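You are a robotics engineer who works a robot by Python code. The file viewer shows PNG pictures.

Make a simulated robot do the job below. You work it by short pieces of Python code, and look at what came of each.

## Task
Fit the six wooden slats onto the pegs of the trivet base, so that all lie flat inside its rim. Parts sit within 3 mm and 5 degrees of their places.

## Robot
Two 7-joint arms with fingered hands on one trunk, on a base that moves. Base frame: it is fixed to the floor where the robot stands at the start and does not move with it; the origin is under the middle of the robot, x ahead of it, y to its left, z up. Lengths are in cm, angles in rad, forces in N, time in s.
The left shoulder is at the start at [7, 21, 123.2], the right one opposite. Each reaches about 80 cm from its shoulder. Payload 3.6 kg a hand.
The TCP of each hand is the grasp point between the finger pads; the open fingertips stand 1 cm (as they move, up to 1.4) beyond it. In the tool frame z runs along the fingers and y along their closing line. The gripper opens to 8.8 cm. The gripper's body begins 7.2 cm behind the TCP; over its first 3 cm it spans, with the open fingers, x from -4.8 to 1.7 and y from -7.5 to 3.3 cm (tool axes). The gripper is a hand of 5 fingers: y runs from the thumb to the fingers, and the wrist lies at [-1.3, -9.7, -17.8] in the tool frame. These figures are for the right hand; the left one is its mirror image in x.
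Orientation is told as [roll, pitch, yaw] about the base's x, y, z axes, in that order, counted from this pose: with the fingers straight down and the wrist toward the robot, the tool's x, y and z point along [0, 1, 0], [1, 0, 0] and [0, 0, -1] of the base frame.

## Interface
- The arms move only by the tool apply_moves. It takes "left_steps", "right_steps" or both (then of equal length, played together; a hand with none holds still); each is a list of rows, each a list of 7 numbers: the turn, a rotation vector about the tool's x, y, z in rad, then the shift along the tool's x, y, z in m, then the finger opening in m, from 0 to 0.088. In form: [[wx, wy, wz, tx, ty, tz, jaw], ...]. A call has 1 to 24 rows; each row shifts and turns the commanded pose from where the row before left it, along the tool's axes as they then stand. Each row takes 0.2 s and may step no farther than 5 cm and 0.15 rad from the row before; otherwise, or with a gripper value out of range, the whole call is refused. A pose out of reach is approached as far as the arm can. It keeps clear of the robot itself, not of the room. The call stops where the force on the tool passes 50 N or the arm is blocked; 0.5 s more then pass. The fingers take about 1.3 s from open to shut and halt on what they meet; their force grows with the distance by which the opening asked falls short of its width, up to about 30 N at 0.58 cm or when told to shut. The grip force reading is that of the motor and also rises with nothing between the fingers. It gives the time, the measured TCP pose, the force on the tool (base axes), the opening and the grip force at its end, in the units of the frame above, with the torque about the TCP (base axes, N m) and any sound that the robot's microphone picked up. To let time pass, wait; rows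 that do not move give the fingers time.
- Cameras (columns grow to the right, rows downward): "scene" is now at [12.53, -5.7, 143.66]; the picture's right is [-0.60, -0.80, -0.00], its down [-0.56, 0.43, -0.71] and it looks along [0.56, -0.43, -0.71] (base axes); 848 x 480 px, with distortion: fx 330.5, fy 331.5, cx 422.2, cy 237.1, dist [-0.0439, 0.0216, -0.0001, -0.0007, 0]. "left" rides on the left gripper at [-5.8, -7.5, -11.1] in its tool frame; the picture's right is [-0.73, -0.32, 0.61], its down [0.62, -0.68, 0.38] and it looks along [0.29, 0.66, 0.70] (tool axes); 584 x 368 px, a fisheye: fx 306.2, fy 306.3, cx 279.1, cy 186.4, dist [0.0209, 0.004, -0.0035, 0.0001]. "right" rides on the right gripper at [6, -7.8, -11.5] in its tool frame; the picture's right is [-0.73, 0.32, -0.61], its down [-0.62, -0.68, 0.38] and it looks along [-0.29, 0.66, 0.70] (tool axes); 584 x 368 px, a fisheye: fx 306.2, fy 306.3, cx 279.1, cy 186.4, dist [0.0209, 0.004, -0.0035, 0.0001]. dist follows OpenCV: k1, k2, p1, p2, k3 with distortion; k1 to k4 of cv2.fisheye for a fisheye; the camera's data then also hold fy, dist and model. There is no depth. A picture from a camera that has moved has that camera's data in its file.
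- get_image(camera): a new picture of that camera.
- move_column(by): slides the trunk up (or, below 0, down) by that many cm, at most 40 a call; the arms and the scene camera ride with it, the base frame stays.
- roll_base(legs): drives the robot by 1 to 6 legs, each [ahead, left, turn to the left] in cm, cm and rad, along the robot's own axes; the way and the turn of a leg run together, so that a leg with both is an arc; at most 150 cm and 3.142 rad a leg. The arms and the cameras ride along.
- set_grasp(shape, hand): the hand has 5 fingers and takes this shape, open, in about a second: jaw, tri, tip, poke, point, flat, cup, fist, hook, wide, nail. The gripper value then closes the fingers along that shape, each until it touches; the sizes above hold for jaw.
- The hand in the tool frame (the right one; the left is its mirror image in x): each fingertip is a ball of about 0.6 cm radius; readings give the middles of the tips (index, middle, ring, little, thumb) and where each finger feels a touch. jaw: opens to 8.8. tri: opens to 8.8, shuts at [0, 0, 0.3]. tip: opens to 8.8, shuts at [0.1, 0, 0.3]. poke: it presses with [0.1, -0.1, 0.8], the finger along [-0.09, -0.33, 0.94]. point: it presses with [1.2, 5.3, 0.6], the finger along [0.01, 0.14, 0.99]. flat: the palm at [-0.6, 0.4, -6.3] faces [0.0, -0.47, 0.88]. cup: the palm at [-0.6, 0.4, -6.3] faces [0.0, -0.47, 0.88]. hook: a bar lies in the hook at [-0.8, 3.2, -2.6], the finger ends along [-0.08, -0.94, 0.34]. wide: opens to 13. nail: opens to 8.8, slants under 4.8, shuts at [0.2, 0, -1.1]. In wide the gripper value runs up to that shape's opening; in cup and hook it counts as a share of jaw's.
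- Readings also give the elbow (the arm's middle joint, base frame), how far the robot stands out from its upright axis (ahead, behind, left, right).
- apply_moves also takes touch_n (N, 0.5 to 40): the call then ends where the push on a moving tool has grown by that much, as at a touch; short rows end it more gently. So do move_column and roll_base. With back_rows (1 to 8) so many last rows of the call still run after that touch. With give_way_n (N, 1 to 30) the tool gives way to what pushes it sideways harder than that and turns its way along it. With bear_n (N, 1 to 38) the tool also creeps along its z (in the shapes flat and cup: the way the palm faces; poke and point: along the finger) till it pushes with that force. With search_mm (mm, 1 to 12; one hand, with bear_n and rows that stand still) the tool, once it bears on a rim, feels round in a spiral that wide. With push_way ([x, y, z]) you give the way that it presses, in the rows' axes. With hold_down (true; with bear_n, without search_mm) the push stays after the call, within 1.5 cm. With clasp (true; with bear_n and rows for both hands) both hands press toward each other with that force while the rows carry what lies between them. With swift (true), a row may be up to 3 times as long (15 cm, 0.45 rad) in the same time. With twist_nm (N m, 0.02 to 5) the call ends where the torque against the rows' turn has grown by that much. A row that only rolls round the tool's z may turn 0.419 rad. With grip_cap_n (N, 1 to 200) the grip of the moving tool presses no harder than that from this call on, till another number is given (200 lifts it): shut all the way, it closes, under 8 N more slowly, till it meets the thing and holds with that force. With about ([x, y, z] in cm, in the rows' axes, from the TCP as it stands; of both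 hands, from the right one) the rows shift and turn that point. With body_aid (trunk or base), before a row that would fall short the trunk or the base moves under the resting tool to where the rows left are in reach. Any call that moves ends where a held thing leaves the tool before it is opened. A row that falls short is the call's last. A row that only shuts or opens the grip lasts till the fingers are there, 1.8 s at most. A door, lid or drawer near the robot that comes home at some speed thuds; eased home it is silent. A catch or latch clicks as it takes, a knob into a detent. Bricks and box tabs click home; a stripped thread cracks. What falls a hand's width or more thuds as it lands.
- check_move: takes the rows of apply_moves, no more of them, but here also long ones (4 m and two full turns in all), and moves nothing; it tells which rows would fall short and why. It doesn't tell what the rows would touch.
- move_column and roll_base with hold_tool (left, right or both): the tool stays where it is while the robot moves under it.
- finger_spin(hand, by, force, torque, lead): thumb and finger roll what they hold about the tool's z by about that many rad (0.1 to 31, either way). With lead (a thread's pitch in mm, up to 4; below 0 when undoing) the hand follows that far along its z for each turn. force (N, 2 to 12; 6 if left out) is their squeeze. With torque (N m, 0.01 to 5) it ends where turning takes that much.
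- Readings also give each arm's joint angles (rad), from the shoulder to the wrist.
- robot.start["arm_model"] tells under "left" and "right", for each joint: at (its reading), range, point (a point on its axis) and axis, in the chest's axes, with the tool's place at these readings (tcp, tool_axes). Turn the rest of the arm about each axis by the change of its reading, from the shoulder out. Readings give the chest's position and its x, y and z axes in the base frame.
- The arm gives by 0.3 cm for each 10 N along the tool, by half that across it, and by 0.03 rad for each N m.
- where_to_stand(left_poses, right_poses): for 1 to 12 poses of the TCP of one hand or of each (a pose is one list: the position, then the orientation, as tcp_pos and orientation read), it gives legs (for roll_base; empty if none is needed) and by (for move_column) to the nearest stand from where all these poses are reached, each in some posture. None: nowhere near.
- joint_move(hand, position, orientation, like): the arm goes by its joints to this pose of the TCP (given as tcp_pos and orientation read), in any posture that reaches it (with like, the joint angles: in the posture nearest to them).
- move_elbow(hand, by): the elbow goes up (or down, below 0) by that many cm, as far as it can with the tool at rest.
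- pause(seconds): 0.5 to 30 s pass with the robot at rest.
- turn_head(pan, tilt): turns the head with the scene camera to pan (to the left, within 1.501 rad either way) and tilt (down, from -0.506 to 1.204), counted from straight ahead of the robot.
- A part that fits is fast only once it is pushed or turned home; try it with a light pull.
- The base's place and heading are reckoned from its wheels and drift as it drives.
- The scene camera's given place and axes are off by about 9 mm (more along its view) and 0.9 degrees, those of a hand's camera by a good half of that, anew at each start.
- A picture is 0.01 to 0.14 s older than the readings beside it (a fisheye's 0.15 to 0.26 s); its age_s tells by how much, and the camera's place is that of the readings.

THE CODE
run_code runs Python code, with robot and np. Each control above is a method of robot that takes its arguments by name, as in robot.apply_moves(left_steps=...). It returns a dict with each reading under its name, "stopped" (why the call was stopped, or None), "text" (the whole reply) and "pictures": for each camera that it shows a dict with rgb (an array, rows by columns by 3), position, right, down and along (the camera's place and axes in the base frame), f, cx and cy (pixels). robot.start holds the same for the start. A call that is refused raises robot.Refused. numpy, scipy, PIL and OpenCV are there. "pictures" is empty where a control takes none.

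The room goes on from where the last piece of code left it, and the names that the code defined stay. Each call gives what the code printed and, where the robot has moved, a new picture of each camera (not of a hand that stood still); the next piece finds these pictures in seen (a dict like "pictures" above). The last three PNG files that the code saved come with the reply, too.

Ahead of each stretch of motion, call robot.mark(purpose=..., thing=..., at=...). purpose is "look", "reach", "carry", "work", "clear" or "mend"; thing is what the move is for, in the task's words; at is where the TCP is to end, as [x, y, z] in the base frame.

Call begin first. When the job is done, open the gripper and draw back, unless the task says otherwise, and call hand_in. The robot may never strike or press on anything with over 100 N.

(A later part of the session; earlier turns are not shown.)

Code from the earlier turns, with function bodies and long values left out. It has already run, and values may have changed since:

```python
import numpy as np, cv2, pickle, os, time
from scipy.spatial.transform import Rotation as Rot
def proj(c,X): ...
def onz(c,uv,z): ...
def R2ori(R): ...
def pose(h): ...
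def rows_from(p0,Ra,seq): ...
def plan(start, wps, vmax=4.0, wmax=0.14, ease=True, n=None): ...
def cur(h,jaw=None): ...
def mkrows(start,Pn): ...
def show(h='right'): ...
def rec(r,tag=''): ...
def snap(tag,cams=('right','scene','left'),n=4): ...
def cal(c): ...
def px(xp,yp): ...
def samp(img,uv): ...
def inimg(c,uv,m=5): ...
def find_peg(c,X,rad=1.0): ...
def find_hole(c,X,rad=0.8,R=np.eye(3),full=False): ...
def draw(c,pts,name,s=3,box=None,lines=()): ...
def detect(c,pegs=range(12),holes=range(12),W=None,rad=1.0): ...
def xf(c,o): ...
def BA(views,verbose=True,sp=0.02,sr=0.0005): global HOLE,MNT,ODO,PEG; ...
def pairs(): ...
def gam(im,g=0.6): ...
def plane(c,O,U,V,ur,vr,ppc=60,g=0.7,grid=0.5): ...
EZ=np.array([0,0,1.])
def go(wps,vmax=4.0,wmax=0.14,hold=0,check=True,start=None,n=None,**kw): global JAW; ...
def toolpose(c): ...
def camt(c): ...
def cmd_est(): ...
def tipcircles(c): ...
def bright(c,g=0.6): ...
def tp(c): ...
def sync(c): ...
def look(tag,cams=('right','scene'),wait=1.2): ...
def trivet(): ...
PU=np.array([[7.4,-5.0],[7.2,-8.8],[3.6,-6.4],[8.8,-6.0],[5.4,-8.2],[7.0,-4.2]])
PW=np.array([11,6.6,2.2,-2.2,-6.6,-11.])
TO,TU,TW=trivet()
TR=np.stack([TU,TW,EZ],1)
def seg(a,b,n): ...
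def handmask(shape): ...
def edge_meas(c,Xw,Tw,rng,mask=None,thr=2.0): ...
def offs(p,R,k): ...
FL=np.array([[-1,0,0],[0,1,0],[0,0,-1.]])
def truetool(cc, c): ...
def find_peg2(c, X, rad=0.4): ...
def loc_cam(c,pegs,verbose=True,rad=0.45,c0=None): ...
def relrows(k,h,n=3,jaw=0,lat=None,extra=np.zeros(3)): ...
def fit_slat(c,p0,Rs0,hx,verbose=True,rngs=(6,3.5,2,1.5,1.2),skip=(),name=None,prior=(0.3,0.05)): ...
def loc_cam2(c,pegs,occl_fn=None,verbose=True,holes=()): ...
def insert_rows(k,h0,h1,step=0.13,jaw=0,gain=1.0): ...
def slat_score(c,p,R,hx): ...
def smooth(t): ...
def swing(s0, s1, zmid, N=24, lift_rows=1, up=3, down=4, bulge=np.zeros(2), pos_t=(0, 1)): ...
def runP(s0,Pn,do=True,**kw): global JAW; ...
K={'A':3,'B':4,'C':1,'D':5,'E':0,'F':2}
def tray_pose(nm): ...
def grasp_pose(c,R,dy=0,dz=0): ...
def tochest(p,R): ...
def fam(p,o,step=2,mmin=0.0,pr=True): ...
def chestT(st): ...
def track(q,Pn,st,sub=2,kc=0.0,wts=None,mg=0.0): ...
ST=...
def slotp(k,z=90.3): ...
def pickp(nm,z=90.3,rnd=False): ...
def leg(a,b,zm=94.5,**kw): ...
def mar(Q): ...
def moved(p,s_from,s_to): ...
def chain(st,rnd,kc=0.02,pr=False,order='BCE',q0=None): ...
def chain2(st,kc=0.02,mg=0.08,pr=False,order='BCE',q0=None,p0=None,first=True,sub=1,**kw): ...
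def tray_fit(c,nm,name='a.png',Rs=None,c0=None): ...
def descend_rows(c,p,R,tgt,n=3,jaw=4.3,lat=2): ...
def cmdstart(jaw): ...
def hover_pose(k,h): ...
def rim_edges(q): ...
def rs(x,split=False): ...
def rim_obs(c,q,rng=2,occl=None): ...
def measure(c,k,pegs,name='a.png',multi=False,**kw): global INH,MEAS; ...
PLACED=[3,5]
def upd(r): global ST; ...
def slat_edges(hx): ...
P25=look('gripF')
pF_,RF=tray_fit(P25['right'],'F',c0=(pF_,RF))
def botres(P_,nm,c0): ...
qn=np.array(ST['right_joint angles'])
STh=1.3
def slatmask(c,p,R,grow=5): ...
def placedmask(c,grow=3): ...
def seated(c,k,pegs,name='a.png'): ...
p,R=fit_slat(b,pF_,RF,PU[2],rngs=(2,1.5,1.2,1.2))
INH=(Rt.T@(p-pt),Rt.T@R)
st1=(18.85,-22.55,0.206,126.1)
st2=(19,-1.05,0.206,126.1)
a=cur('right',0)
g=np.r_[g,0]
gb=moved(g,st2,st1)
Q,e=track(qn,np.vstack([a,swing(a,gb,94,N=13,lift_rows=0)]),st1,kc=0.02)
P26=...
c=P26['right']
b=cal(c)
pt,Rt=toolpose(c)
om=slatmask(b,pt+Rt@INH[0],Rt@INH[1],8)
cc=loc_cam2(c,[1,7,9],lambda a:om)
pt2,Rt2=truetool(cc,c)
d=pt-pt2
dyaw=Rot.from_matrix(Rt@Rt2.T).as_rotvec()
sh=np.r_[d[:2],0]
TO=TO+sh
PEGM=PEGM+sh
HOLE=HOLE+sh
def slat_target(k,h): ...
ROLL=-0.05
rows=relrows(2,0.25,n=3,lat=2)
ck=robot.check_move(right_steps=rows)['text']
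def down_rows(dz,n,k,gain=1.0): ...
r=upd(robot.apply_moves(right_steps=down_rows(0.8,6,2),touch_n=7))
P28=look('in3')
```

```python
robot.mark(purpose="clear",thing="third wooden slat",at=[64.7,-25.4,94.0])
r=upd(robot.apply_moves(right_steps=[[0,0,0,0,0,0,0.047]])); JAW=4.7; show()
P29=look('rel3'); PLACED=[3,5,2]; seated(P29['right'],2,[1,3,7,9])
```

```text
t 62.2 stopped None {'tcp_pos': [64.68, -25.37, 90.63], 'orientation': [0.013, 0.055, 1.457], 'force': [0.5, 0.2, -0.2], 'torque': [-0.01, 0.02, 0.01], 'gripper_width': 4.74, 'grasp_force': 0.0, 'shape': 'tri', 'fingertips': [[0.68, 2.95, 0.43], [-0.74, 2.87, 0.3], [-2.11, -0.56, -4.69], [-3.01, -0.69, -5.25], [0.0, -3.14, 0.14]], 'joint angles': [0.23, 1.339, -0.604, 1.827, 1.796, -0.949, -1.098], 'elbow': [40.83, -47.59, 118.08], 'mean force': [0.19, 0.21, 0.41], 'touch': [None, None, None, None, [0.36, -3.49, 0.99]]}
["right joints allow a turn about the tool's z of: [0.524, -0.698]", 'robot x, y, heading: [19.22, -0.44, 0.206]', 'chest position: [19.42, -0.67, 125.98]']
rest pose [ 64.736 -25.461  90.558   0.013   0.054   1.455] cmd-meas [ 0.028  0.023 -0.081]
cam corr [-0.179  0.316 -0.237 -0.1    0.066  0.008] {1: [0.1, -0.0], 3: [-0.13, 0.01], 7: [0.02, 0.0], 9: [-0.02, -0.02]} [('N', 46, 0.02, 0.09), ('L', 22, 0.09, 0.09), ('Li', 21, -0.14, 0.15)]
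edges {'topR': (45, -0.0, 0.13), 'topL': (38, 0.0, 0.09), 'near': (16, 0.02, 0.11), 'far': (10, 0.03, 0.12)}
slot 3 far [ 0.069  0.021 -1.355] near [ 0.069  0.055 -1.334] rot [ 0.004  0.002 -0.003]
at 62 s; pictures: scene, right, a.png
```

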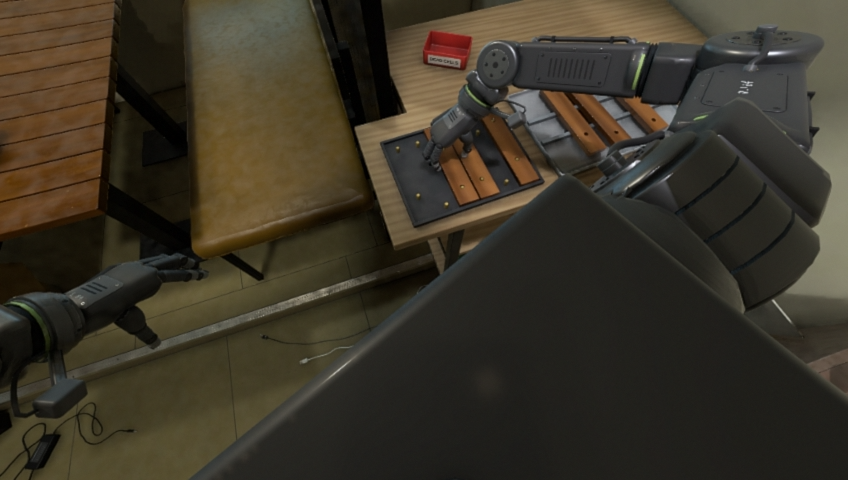

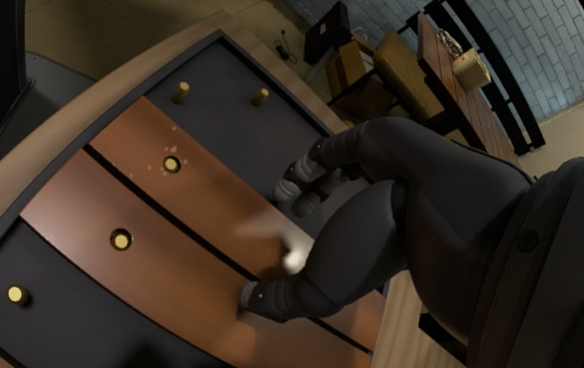

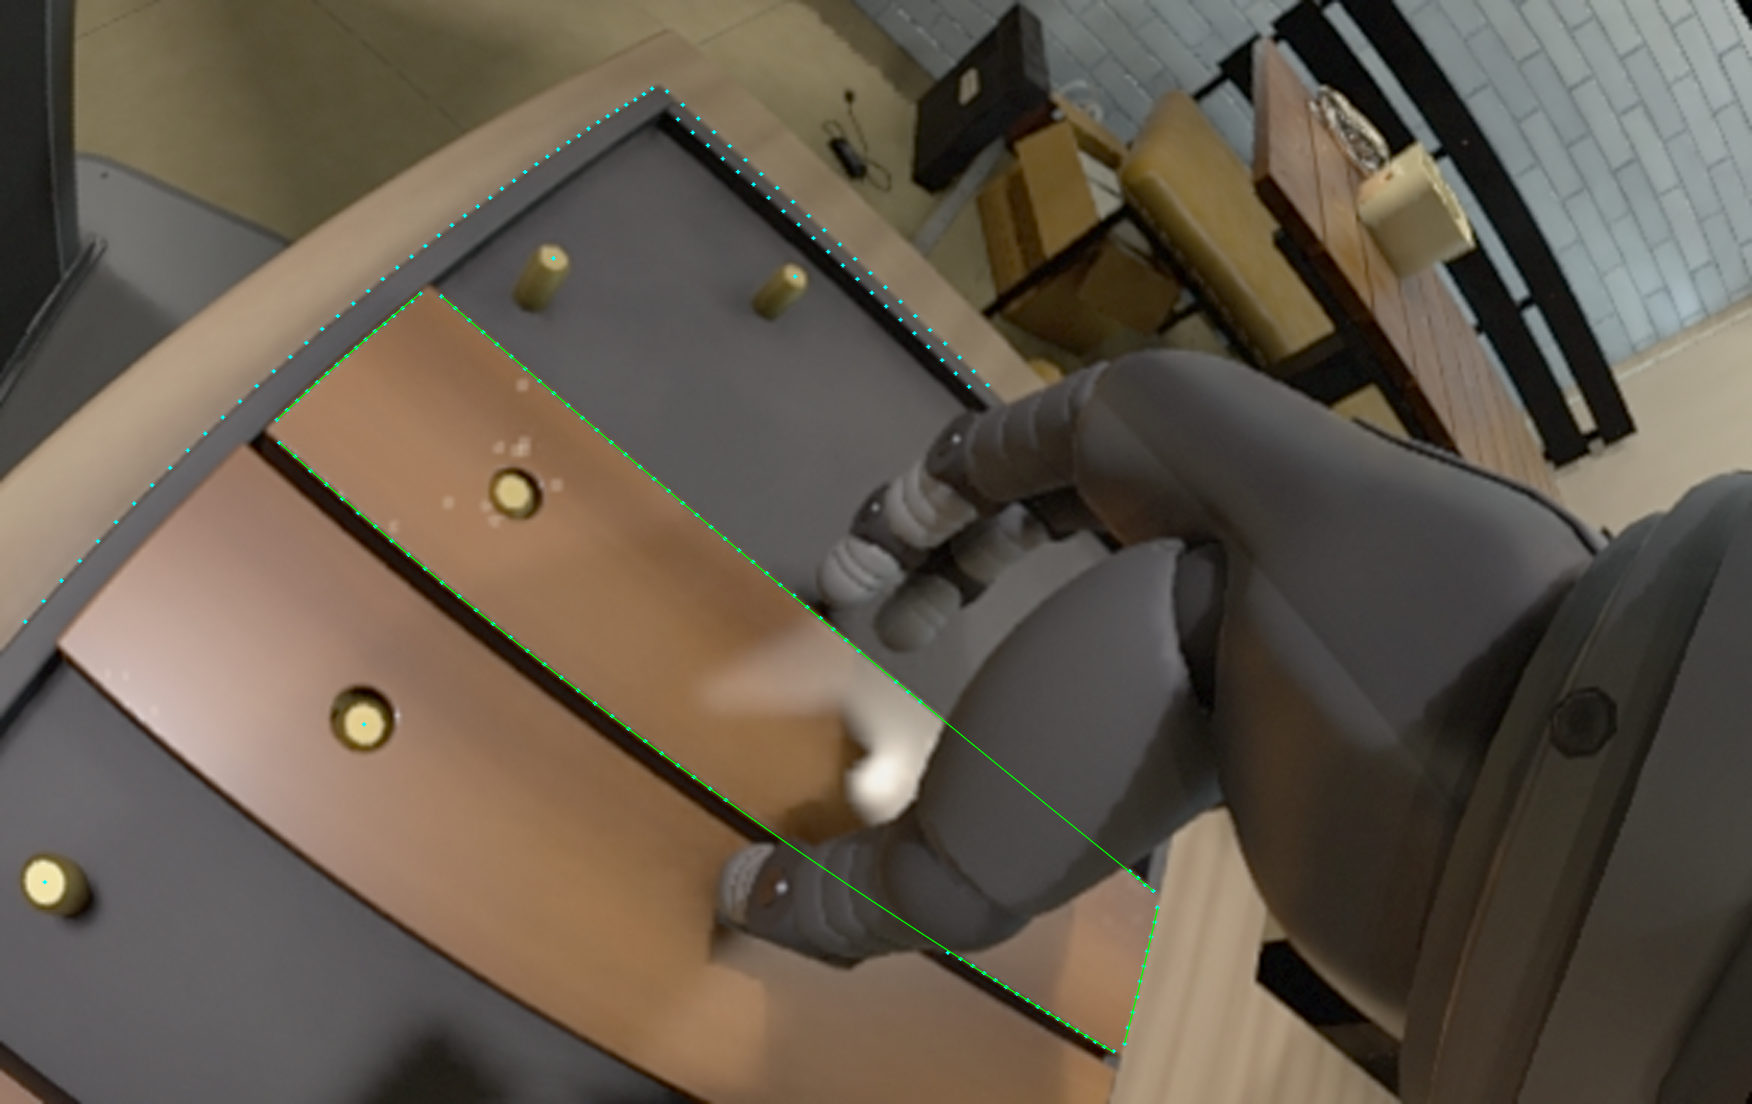

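```python
c=P25['scene']; b=cal(c); H0=HOLE-sh
ref=[]
for i in(1,2,3,4,5,9):
    u=find_peg(b,PEGM[i]-sh,0.5)
    if u is not None: ref.append(onz(b,u,TO[2])[0]-(PEGM[i]-sh))
print(np.array(ref)); ref=np.median(ref,0)
for i in(2,3,4,5,8,9):
    u=find_hole(b,H0[i]+ref,1.2)
    if u is not None: X=onz(b,u,90.43)[0]-ref+sh; print(i,X-HOLE[i]); HOLE[i]=X
for nm in 'BCE': c_,R=tray_pose(nm); print(nm,c_,R2ori(R@FL))
stn=(19.1,-0.67,0.206,126.0); qn=np.array(ST['right_joint angles']); a=cur('right',0)
for order in('BCE','CEB','CBE'): print(order,chain2(stn,kc=0.02,mg=0.04,q0=qn,p0=a,first=False,order=order,pr=True))
for nm in 'CB':
    c_,R=tray_pose(nm); g=grasp_pose(c_,R,dz=2.1); s0=cmdstart(JAW); Pn=swing(s0,np.r_[g,4.7],94.0); runP(s0,Pn,do=False)
```

```text
[[0.014 0.031 0.   ]
 [0.016 0.003 0.   ]
 [0.    0.016 0.   ]
 [0.018 0.026 0.   ]
 [0.01  0.033 0.   ]
 [0.014 0.007 0.   ]]
2 [-0.015 -0.189  0.004]
3 [-0.035 -0.243  0.004]
4 [-0.08   0.644  0.004]
5 [-0.061 -0.12   0.004]
8 [-0.024  0.247  0.004]
9 [-0.128 -0.274  0.004]
B [ 61.967 -55.206  90.43 ] [ 0.     0.    -1.683]
C [ 61.104 -61.14   90.43 ] [ 0.     0.    -1.642]
E [ 60.073 -70.771  90.43 ] [ 0.     0.    -1.646]
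0 [ 0.66  1.6  -1.29  1.66  0.92 -1.29  2.25] err 0.001 marg [1.2  0.69 1.24 0.4  1.03 0.12 0.76] dq 0.39 elbow [ 38. -49. 125.] max x 41 min z 119
1 [-0.85  2.01 -0.17  1.64  0.04  0.68  0.9 ] err 0.000 marg [0.3  0.53 1.22 0.49 1.92 0.09 0.78] dq 0.16 elbow [ 47. -45. 132.] max x 47 min z 126
2 [ 0.76  1.64 -1.44  1.51  0.95 -1.11  2.09] err 0.000 marg [0.42 0.51 1.09 0.57 1.91 0.3  0.92] dq 0.15 elbow [ 37. -50. 126.] max x 47 min z 126
3 [ 0.36  1.28 -0.74  1.83  1.76 -0.89 -1.03] err 0.001 marg [1.41 0.67 1.12 0.38 1.1  0.26 0.95] dq 0.32 elbow [ 42. -47. 117.] max x 42 min z 117
4 [ 0.77  1.58 -1.5   1.11  1.14 -0.89  1.77] err 0.001 marg [1.36 0.64 1.04 0.42 1.08 0.5  1.23] dq 0.32 elbow [ 38. -49. 124.] max x 42 min z 118
5 [ 0.56  1.2  -0.94  1.86  1.66 -0.86 -0.88] err 0.001 marg [1.6  0.64 1.05 0.37 1.2  0.48 1.26] dq 0.24 elbow [ 44. -45. 116.] max x 44 min z 116
BCE (np.float64(0.12434171016894413), np.float64(0.3850906884106959), np.float64(0.6773988600537872))
0 [ 0.76  1.64 -1.43  1.51  0.95 -1.11  2.09] err 0.001 marg [1.18 0.66 1.11 0.44 1.02 0.3  0.91] dq 0.39 elbow [ 37. -50. 126.] max x 41 min z 119
1 [ 0.35  1.27 -0.73  1.83  1.76 -0.89 -1.03] err 0.001 marg [1.4  0.67 1.12 0.38 1.1  0.26 0.95] dq 0.32 elbow [ 42. -47. 117.] max x 42 min z 117
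2 [ 0.76  1.58 -1.5   1.11  1.14 -0.89  1.77] err 0.001 marg [1.35 0.64 1.04 0.42 1.09 0.5  1.23] dq 0.32 elbow [ 38. -49. 124.] max x 42 min z 118
3 [ 0.56  1.2  -0.94  1.86  1.66 -0.86 -0.88] err 0.001 marg [1.6  0.64 1.05 0.37 1.2  0.48 1.26] dq 0.25 elbow [ 44. -45. 116.] max x 44 min z 116
4 [ 0.55  1.6  -1.18  1.66  0.92 -1.29  2.25] err 0.001 marg [1.57 0.72 1.35 0.29 1.19 0.13 0.75] dq 0.26 elbow [ 38. -49. 125.] max x 44 min z 117
5 [-0.82  1.94 -0.12  1.64 -0.12  0.68  1.02] err 0.000 marg [0.33 0.56 1.29 0.49 1.91 0.1  0.78] dq 0.17 elbow [ 46. -46. 131.] max x 46 min z 126
CEB (np.float64(0.12737107371652034), np.float64(0.3896858770168601), np.float64(0.6801937562900422))
0 [ 0.76  1.64 -1.43  1.51  0.95 -1.11  2.09] err 0.001 marg [1.18 0.66 1.11 0.44 1.02 0.3  0.91] dq 0.39 elbow [ 37. -50. 126.] max x 41 min z 119
1 [ 0.35  1.27 -0.73  1.83  1.76 -0.89 -1.03] err 0.001 marg [1.4  0.67 1.12 0.38 1.1  0.26 0.95] dq 0.32 elbow [ 42. -47. 117.] max x 42 min z 117
2 [ 0.59  1.6  -1.22  1.66  0.92 -1.29  2.25] err 0.000 marg [1.39 0.71 1.3  0.33 1.09 0.13 0.76] dq 0.33 elbow [ 38. -49. 125.] max x 42 min z 118
3 [-0.83  1.97 -0.14  1.64 -0.05  0.68  0.97] err 0.000 marg [0.32 0.55 1.26 0.49 1.92 0.09 0.78] dq 0.16 elbow [ 46. -45. 132.] max x 46 min z 126
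4 [ 0.48  1.58 -1.23  1.11  1.14 -0.89  1.77] err 0.000 marg [0.45 0.55 1.19 0.66 1.72 0.53 1.23] dq 0.13 elbow [ 38. -49. 125.] max x 46 min z 125
5 [ 0.24  1.04 -0.48  1.86  1.5  -1.09 -0.87] err 0.001 marg [0.89 0.63 1.22 0.37 1.36 0.33 1.25] dq 0.37 elbow [ 42. -44. 110.] max x 42 min z 110
CBE (np.float64(0.12612868029686508), np.float64(0.3896858770168601), np.float64(0.6777282138796009))
24 rows [0.141 0.023] ok
24 rows [0.143 0.02 ] ok
at 62 s; pictures: scene
```

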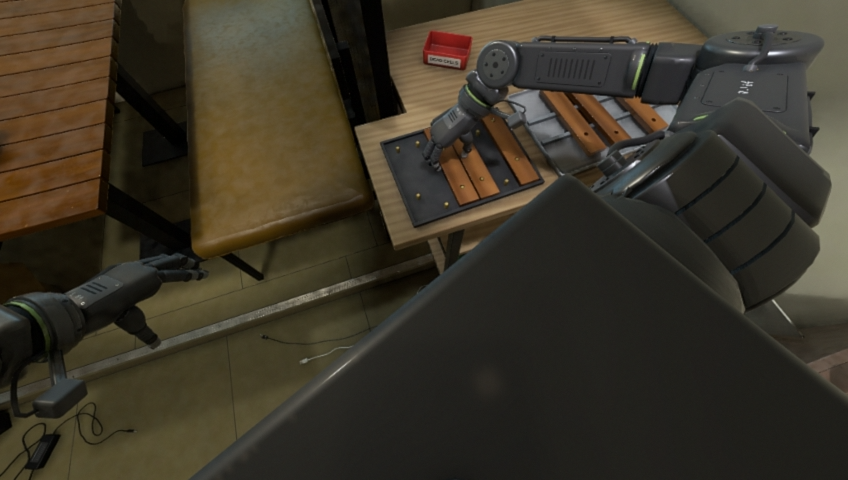

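```python
c_,R=tray_pose('C'); g=grasp_pose(c_,R,dz=2.0)
robot.mark(purpose="reach",thing="fourth wooden slat",at=[float(g[0]),float(g[1]),90.6])
s0=cmdstart(JAW); Pn=swing(s0,np.r_[g,4.35],94.0)
if runP(s0,Pn):
    P30=look('hovC'); pC,RC=tray_fit(P30['right'],'C')
```

```text
24 rows [0.141 0.023] ok
target [ 61.092 -61.319  92.63    0.      0.     -1.642   4.35 ]
t 67.5 stopped None {'tcp_pos': [61.49, -61.19, 92.55], 'orientation': [0.002, 0.003, -1.638], 'force': [-0.1, -0.1, -0.2], 'torque': [0.01, -0.01, 0.02], 'gripper_width': 4.38, 'grasp_force': 0.1, 'shape': 'tri', 'fingertips': [[0.67, 2.82, 0.36], [-0.75, 2.8, 0.3], [-2.11, -0.56, -4.69], [-3.01, -0.69, -5.25], [0.01, -2.89, 0.11]], 'joint angles': [0.761, 1.693, -1.382, 1.567, 0.97, -1.152, 2.058], 'elbow': [36.63, -50.01, 127.01]}
["right joints allow a turn about the tool's z of: [0.349, -1.222]", 'robot x, y, heading: [19.22, -0.44, 0.206]', 'chest position: [19.41, -0.73, 125.98]']
rest pose [ 61.606 -61.212  92.528   0.005   0.002  -1.639] cmd-meas [-0.201 -0.06   0.144]
edges {'topR': (10, 0.54, 1.1), 'topL': (12, 0.19, 0.77), 'near': (1, -0.12, 0.0), 'far': (7, 1.01, 0.43), 'vfar': (2, -0.25, 0.57), 'hfar': (13, -0.03, 0.39), 'hnear': (8, -0.13, 0.51)}
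C on tray [ 61.195 -60.993  90.601] [ 0.01  -0.008 -1.655] in tool [-0.435 -0.185  1.926] [ 0.01   0.005 -0.016]
at 68 s; pictures: scene, right, a.png
```

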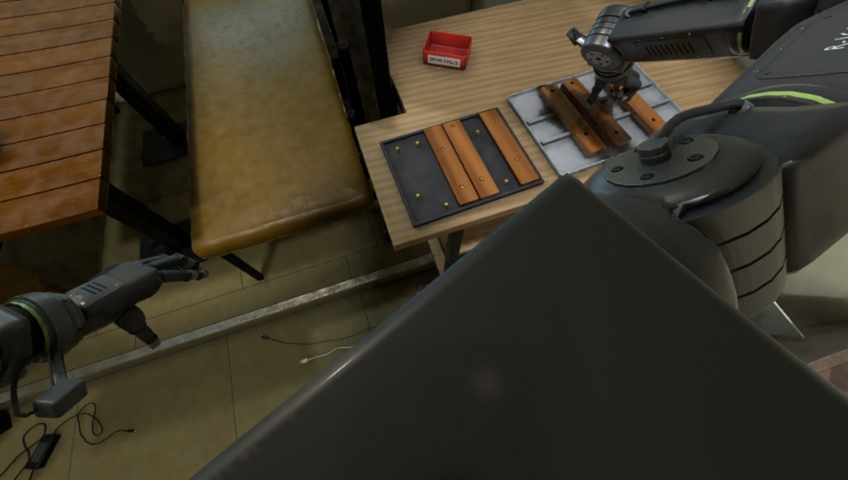

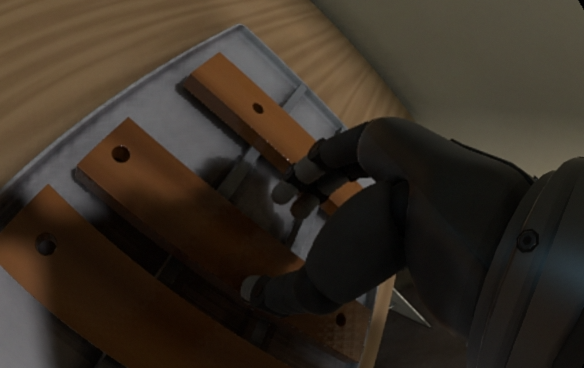

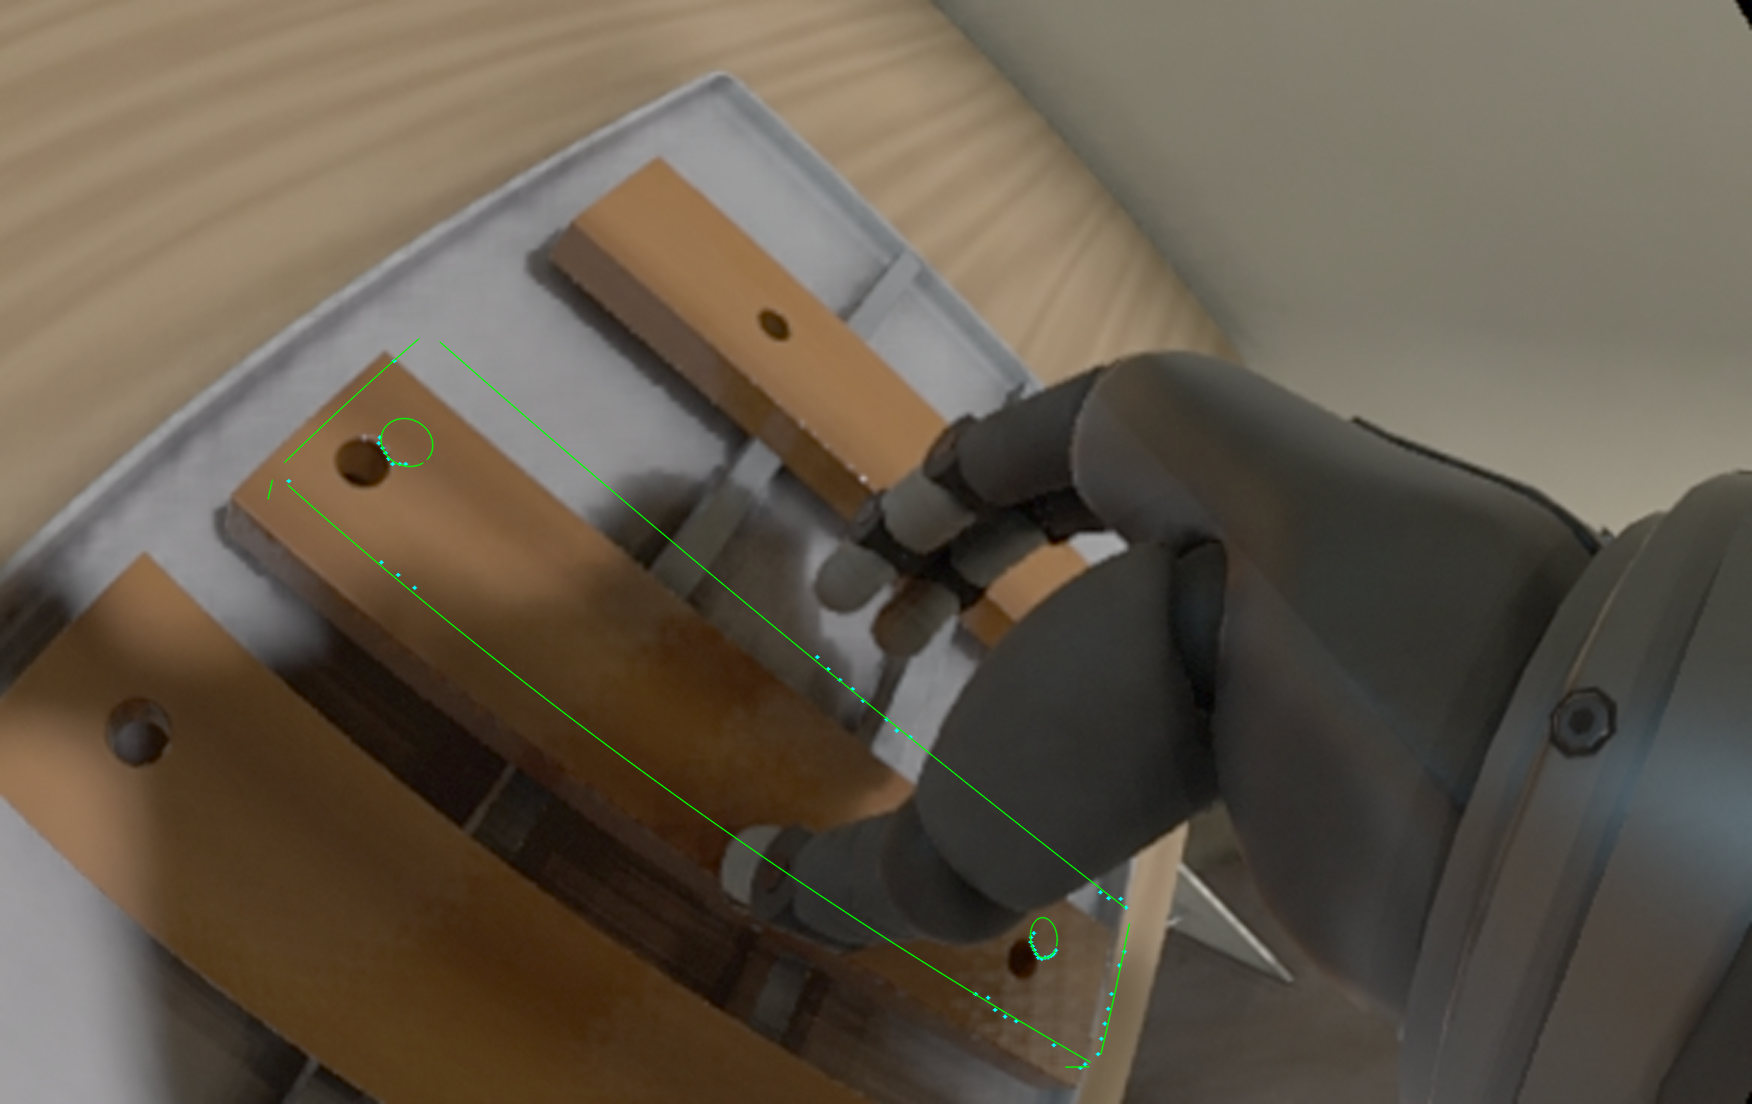

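```python
def hole_init(c,nm,c0=None,rad=1.3):
    b=cal(c); cs_,R=tray_pose(nm) if c0 is None else c0; hx=PU[K[nm]]; H=[]
    for h in hx:
        u=find_hole(b,cs_+h*R[:,0],rad); H.append(None if u is None else onz(b,u,cs_[2])[0])
    print('holes',H)
    if H[0] is not None and H[1] is not None and abs(np.linalg.norm(H[0]-H[1])-(hx[0]-hx[1]))<0.6:
        u=(H[0]-H[1])/np.linalg.norm(H[0]-H[1]); R=np.stack([u,np.cross(EZ,u),EZ],1); return (H[0]+H[1])/2-hx.mean()*u,R
    if H[1] is not None: return H[1]-hx[1]*R[:,0],R
    return cs_,R
def tray_fit(c,nm,name='a.png',c0=None):
    b=cal(c); cs_,R=tray_pose(nm) if c0 is None else c0; pt,Rt=toolpose(c)
    p,R=fit_slat(b,cs_,R,PU[K[nm]],name=name,rngs=(6,3.5,2.5,1.5,1.2),prior=(0.3,0.01))
    print(nm,'on tray',p,R2ori(R@FL),'in tool',Rt.T@(p-pt),Rot.from_matrix(FL.T@Rt.T@R).as_rotvec()); return p,R
pC,RC=tray_fit(P30['right'],'C',c0=hole_init(P30['right'],'C'))
```

```text
holes [array([ 54.446, -59.739,  90.43 ]), array([ 70.359, -61.065,  90.43 ])]
edges {'topR': (46, 0.07, 0.35), 'topL': (41, -0.11, 0.28), 'botR': (48, 0.23, 0.42), 'near': (16, 0.03, 0.09), 'far': (10, 0.92, 0.97), 'vnear': (5, -0.1, 0.29), 'vfar': (6, -0.13, 0.2), 'hfar': (28, 0.08, 0.24), 'hnear': (28, -0.19, 0.17)}
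C on tray [ 61.596 -60.362  90.389] [-0.004  0.007 -1.655] in tool [-0.079 -0.842  2.14 ] [-0.004 -0.008 -0.016]
at 68 s; pictures: a.png
```

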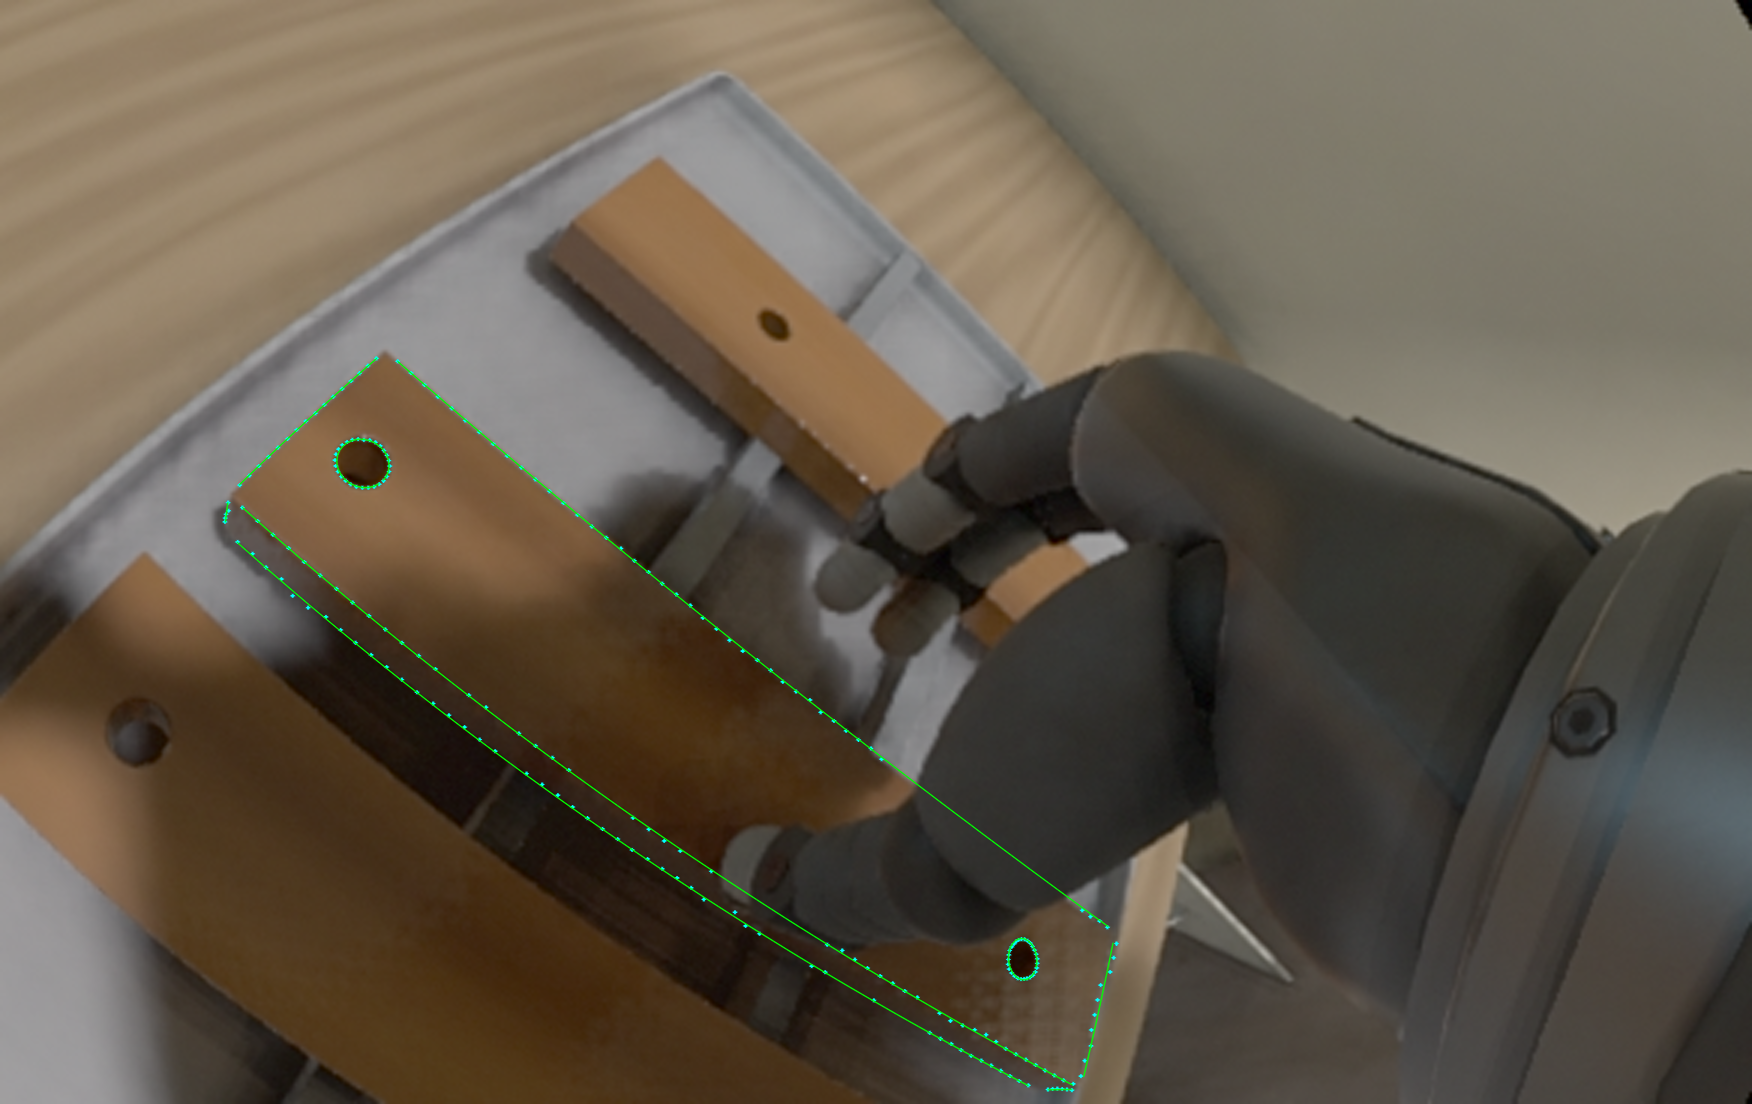

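```python
NOFF=pC-tray_pose('C')[0]; NOFF[2]=0
def grip(nm,P_,p,R,zt=0.22,jaw=4.35,tol=0.09):
    global JAW,INH
    rows=descend_rows(P_['right'],p,R,(0,-0.14,zt),lat=1,jaw=jaw); ck=robot.check_move(right_steps=rows)['text']
    if not ck.startswith('every row'): print(ck); return
    r=upd(robot.apply_moves(right_steps=rows,touch_n=5)); show()
    Pa=look('at'+nm); p,R=tray_fit(Pa['right'],nm,c0=hole_init(Pa['right'],nm,(p,R),0.6),name='b.png'); pt,Rt=toolpose(Pa['right']); e=Rt.T@(p-pt)-[0,-0.14,zt]; print('off',e)
    if r['stopped'] or np.abs(e).max()>0.4: return Pa,p,R
    rows=([[0,0,0,0,float(e[1])/100,float(e[2])/100,jaw/100]] if abs(e[2])>tol else [])+[[0,0,0,0,0,0,0.0]]
    r=upd(robot.apply_moves(right_steps=rows,grip_cap_n=12)); JAW=0; show()
    Pg=look('grip'+nm); p,R=tray_fit(Pg['right'],nm,c0=(p,R)); pt,Rt=toolpose(Pg['right']); INH=(Rt.T@(p-pt),Rt.T@R); return Pg,p,R
P31,pC,RC=grip('C',P30,pC,RC)
```

```text
move [-0.022  0.71  -1.919] [-0.002 -0.005  0.016]
t 68.9 stopped None {'tcp_pos': [61.44, -60.46, 90.73], 'orientation': [-0.001, -0.004, -1.653], 'force': [-0.2, 0.9, 0.0], 'torque': [0.01, -0.02, 0.0], 'gripper_width': 4.38, 'grasp_force': 0.0, 'shape': 'tri', 'fingertips': [[0.67, 2.82, 0.36], [-0.75, 2.8, 0.3], [-2.11, -0.56, -4.69], [-3.01, -0.69, -5.25], [0.01, -2.89, 0.11]], 'joint angles': [0.742, 1.653, -1.398, 1.555, 0.949, -1.155, 2.112], 'elbow': [37.38, -49.94, 126.16]}
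["right joints allow a turn about the tool's z of: [0.349, -2.618]", 'robot x, y, heading: [19.22, -0.44, 0.206]', 'chest position: [19.41, -0.73, 125.98]']
rest pose [ 61.477 -60.5    90.794  -0.001  -0.004  -1.655] cmd-meas [-0.1  -0.06 -0.03]
holes [array([ 54.246, -59.929,  90.389]), array([ 70.292, -61.032,  90.389])]
edges {'topR': (38, 0.0, 0.35), 'topL': (31, -0.05, 0.25), 'botR': (43, 0.29, 0.24), 'near': (16, 0.04, 0.06), 'far': (8, 0.47, 0.42), 'vnear': (6, 0.72, 0.31), 'vfar': (6, 0.18, 0.08), 'hfar': (20, 0.06, 0.28), 'hnear': (28, -0.2, 0.13)}
C on tray [ 61.518 -60.42   90.408] [-0.006 -0.002 -1.643] in tool [ 0.035 -0.085  0.385] [-0.003 -0.005  0.013]
off [0.035 0.055 0.165]
t 70.5 stopped None {'tcp_pos': [61.48, -60.55, 90.61], 'orientation': [-0.001, -0.004, -1.653], 'force': [-0.3, -0.8, 0.3], 'torque': [0.01, 0.01, -0.01], 'gripper_width': 3.5, 'grasp_force': 12.3, 'shape': 'tri', 'fingertips': [[0.73, 2.29, 0.4], [-0.73, 2.33, 0.27], [-2.17, -0.58, -5.1], [-3.04, -0.65, -5.62], [0.06, -2.37, 0.2]], 'joint angles': [0.738, 1.649, -1.4, 1.548, 0.949, -1.15, 2.114], 'elbow': [37.41, -49.69, 126.15], 'touch': [[0.64, 1.85, 0.28], [-0.71, 2.03, 0.23], None, None, [0.03, -2.13, 0.23]]}
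["right joints allow a turn about the tool's z of: [0.349, -2.618]", 'robot x, y, heading: [19.22, -0.44, 0.206]', 'chest position: [19.41, -0.73, 125.98]']
rest pose [ 61.477 -60.668  90.444  -0.001  -0.002  -1.654] cmd-meas [-0.095  0.002  0.184]
edges {'topR': (42, -0.01, 0.33), 'topL': (30, -0.11, 0.18), 'botR': (44, 0.25, 0.21), 'near': (16, 0.06, 0.06), 'far': (10, 0.59, 0.37), 'vnear': (6, 0.42, 0.31), 'vfar': (6, 0.14, 0.06), 'hfar': (24, 0.02, 0.32), 'hnear': (28, -0.22, 0.16)}
C on tray [ 61.512 -60.545  90.393] [-0.004  0.001 -1.642] in tool [ 0.025 -0.126  0.051] [-0.003 -0.004  0.012]
at 70 s; pictures: scene, right, b.png, a.png
```

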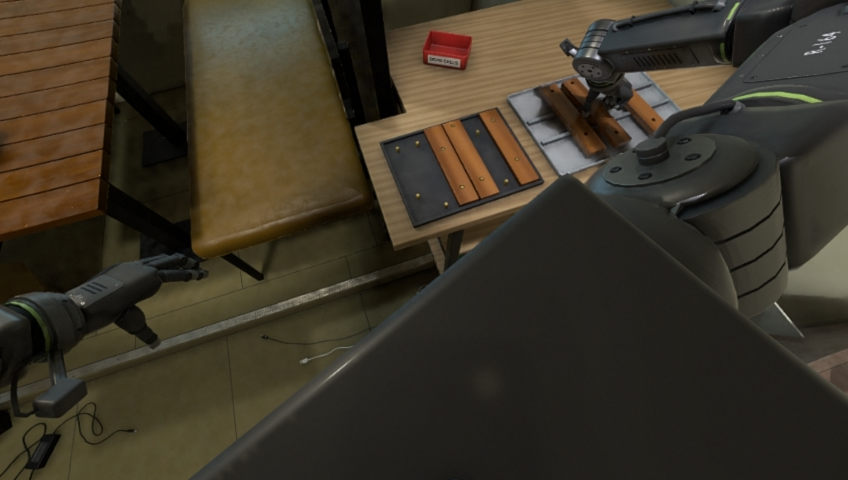

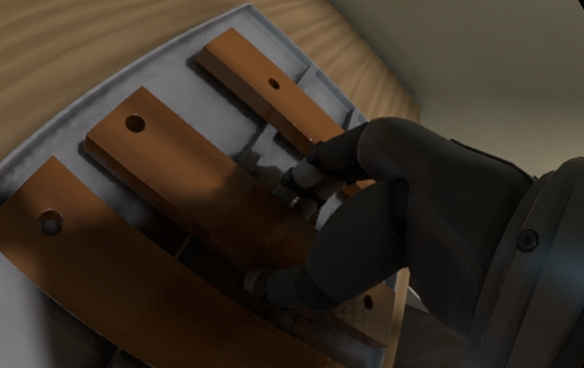

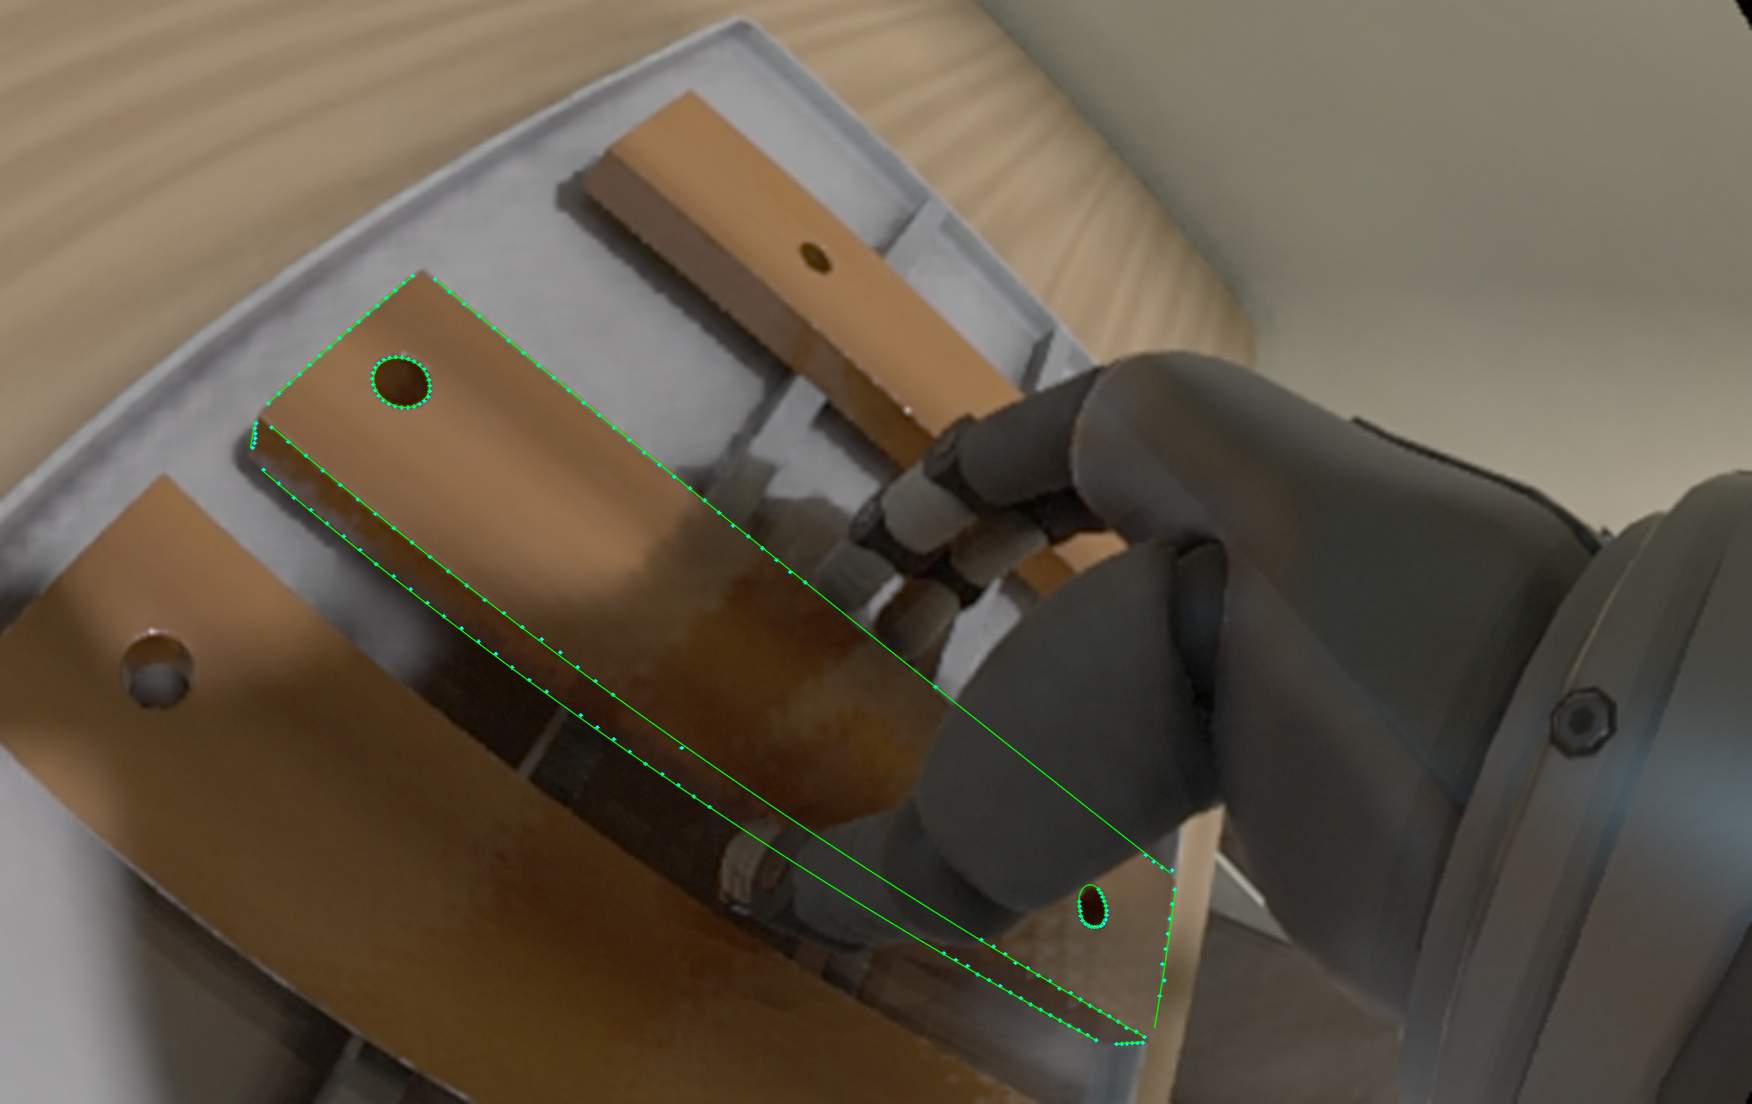

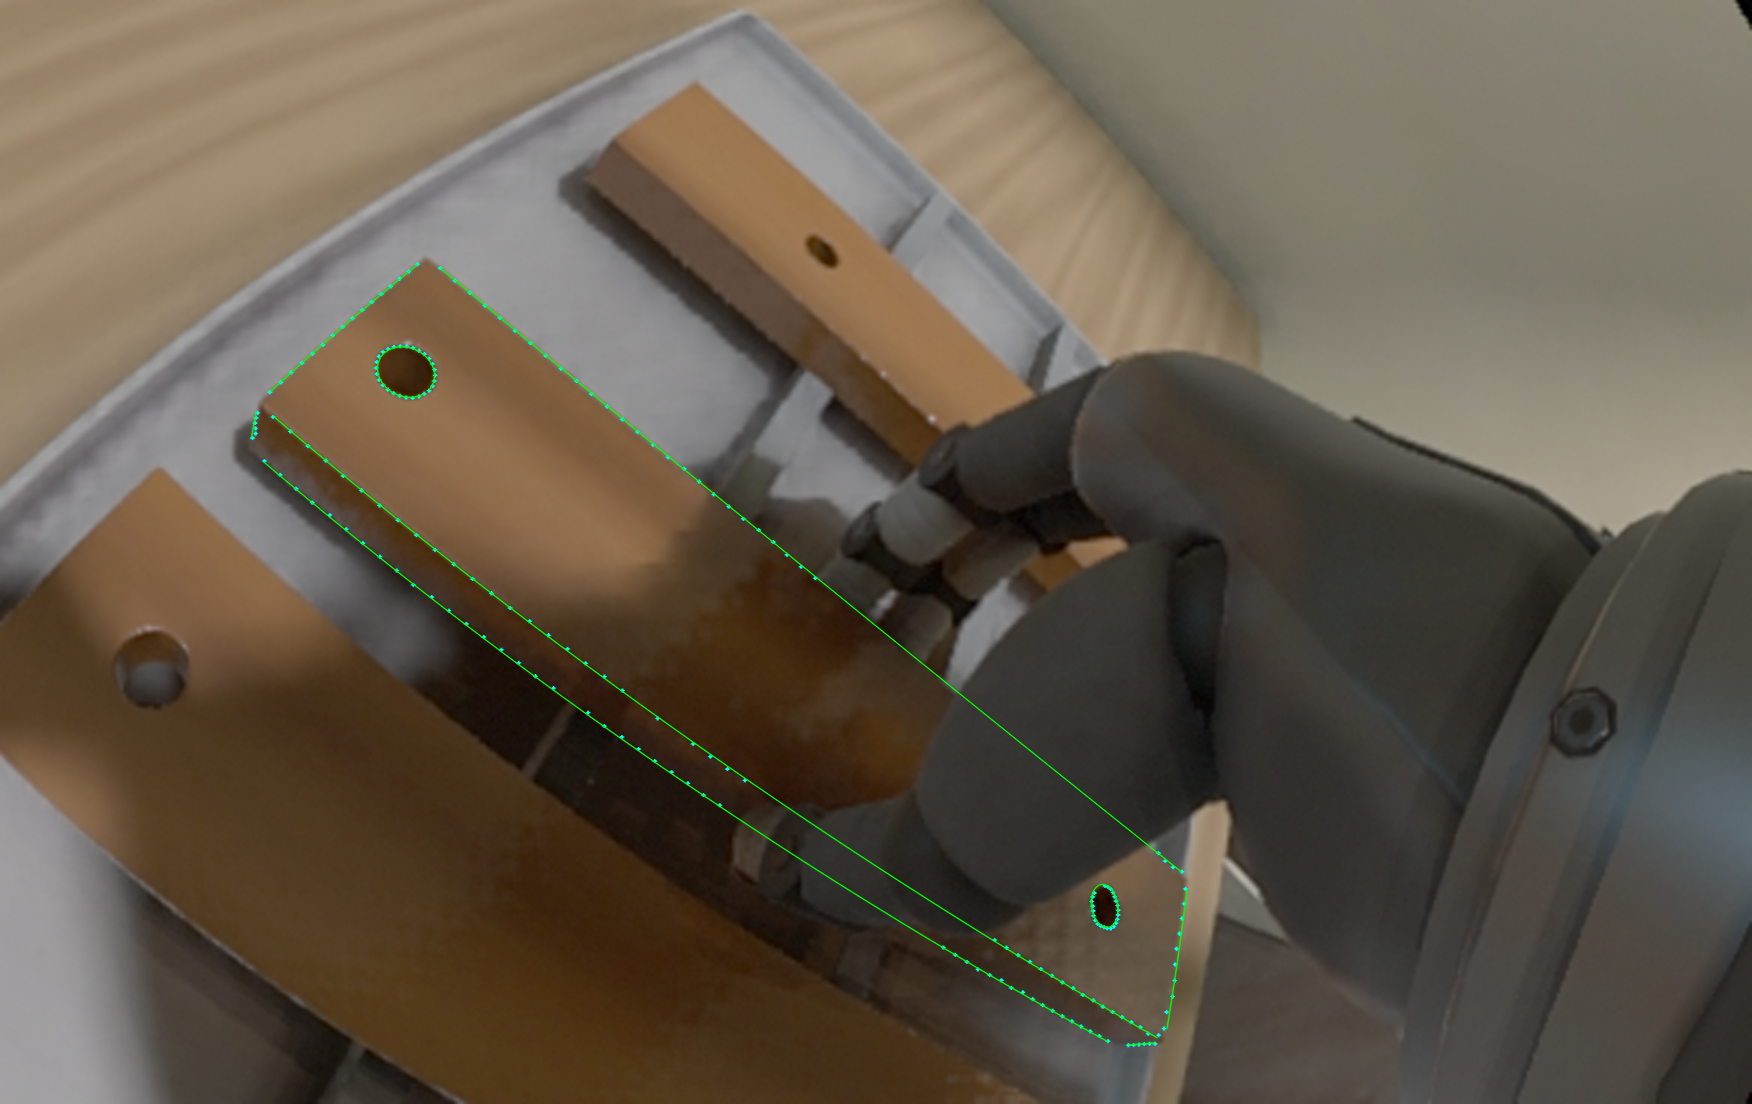

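```python
c=P29['right']; cc=loc_cam2(c,[1,3,7,9],verbose=False); POFF=toolpose(c)[0]-truetool(cc,c)[0]; print(POFF)
def carry(nm,h=1.0):
    k=K[nm]; g=np.r_[hover_pose(k,h),0]; g[:3]+=POFF
    robot.mark(purpose="carry",thing=THING[nm],at=[float(g[0]),float(g[1]),90.5])
    s0=cur('right',0); s0[:3]+=cmd_est().mean(0)-np.array([0.07,0.03,0]); Pn=swing(s0,g,94.0)
    return runP(s0,Pn)
THING={'C':'fourth wooden slat','E':'fifth wooden slat','B':'sixth wooden slat'}
ROLL=-0.05
if carry('C'):
    P32=look('hov2'); measure(P32['right'],1,[1,5,7,9],multi=True)
```

```text
[0.029 0.446 0.037]
24 rows [0.14  0.026] ok
target [ 65.31  -21.074  91.896   0.003   0.047   1.425   0.   ]
t 75.8 stopped None {'tcp_pos': [65.26, -20.85, 91.65], 'orientation': [0.001, 0.046, 1.425], 'force': [-0.4, -0.5, -0.5], 'torque': [0.0, -0.03, -0.01], 'gripper_width': 3.5, 'grasp_force': 12.5, 'shape': 'tri', 'fingertips': [[0.76, 2.29, 0.31], [-0.81, 2.37, 0.34], [-2.09, -0.42, -5.49], [-3.12, -0.38, -6.03], [0.1, -2.51, 0.19]], 'joint angles': [0.524, 1.318, -0.904, 1.904, 1.71, -0.876, -0.899], 'elbow': [42.9, -46.74, 118.65], 'touch': [[0.74, 1.85, 0.31], [-0.85, 1.87, 0.38], None, None, [0.14, -2.12, 0.19]]}
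["right joints allow a turn about the tool's z of: [1.571, -2.618]", 'robot x, y, heading: [19.22, -0.44, 0.206]', 'chest position: [19.45, -0.64, 126.2]']
rest pose [ 65.065 -20.916  91.632   0.001   0.048   1.424] cmd-meas [ 0.217 -0.12   0.189]
cam corr [-0.063  0.389 -0.258 -0.051  0.054  0.54 ] {1: [-0.05, 0.18], 5: [0.01, 0.02], 7: [-0.01, -0.02]} [('N', 20, -0.03, 0.07), ('L', 19, 0.06, 0.06), ('Li', 19, -0.17, 0.07)]
edges {'topR': (43, -0.05, 0.14), 'topL': (31, -0.13, 0.19), 'botR': (45, 0.12, 0.17), 'far': (10, 0.15, 0.14), 'vnear': (6, 0.29, 0.07), 'vfar': (6, 0.02, 0.11), 'hfar': (28, -0.04, 0.31), 'hnear': (28, -0.12, 0.17)}
('near',) far [-0.201 -0.063  0.706] near [-0.197  0.251  0.847] rot [-0.041  0.009 -0.019]
edges {'topR': (44, -0.04, 0.16), 'topL': (31, -0.14, 0.17), 'botR': (45, 0.16, 0.17), 'near': (15, 0.09, 0.12), 'far': (10, 0.12, 0.13), 'vnear': (6, 0.53, 0.08), 'vfar': (6, 0.01, 0.11), 'hfar': (28, -0.05, 0.31), 'hnear': (28, -0.13, 0.08)}
() far [-0.206 -0.067  0.709] near [-0.203  0.237  0.87 ] rot [-0.043  0.01  -0.019]
score 163 dmin 3.8 slat in tool [ 0.034 -0.164  0.048] [0.002 0.004 0.003]
at 76 s; pictures: scene, right, a.png
```

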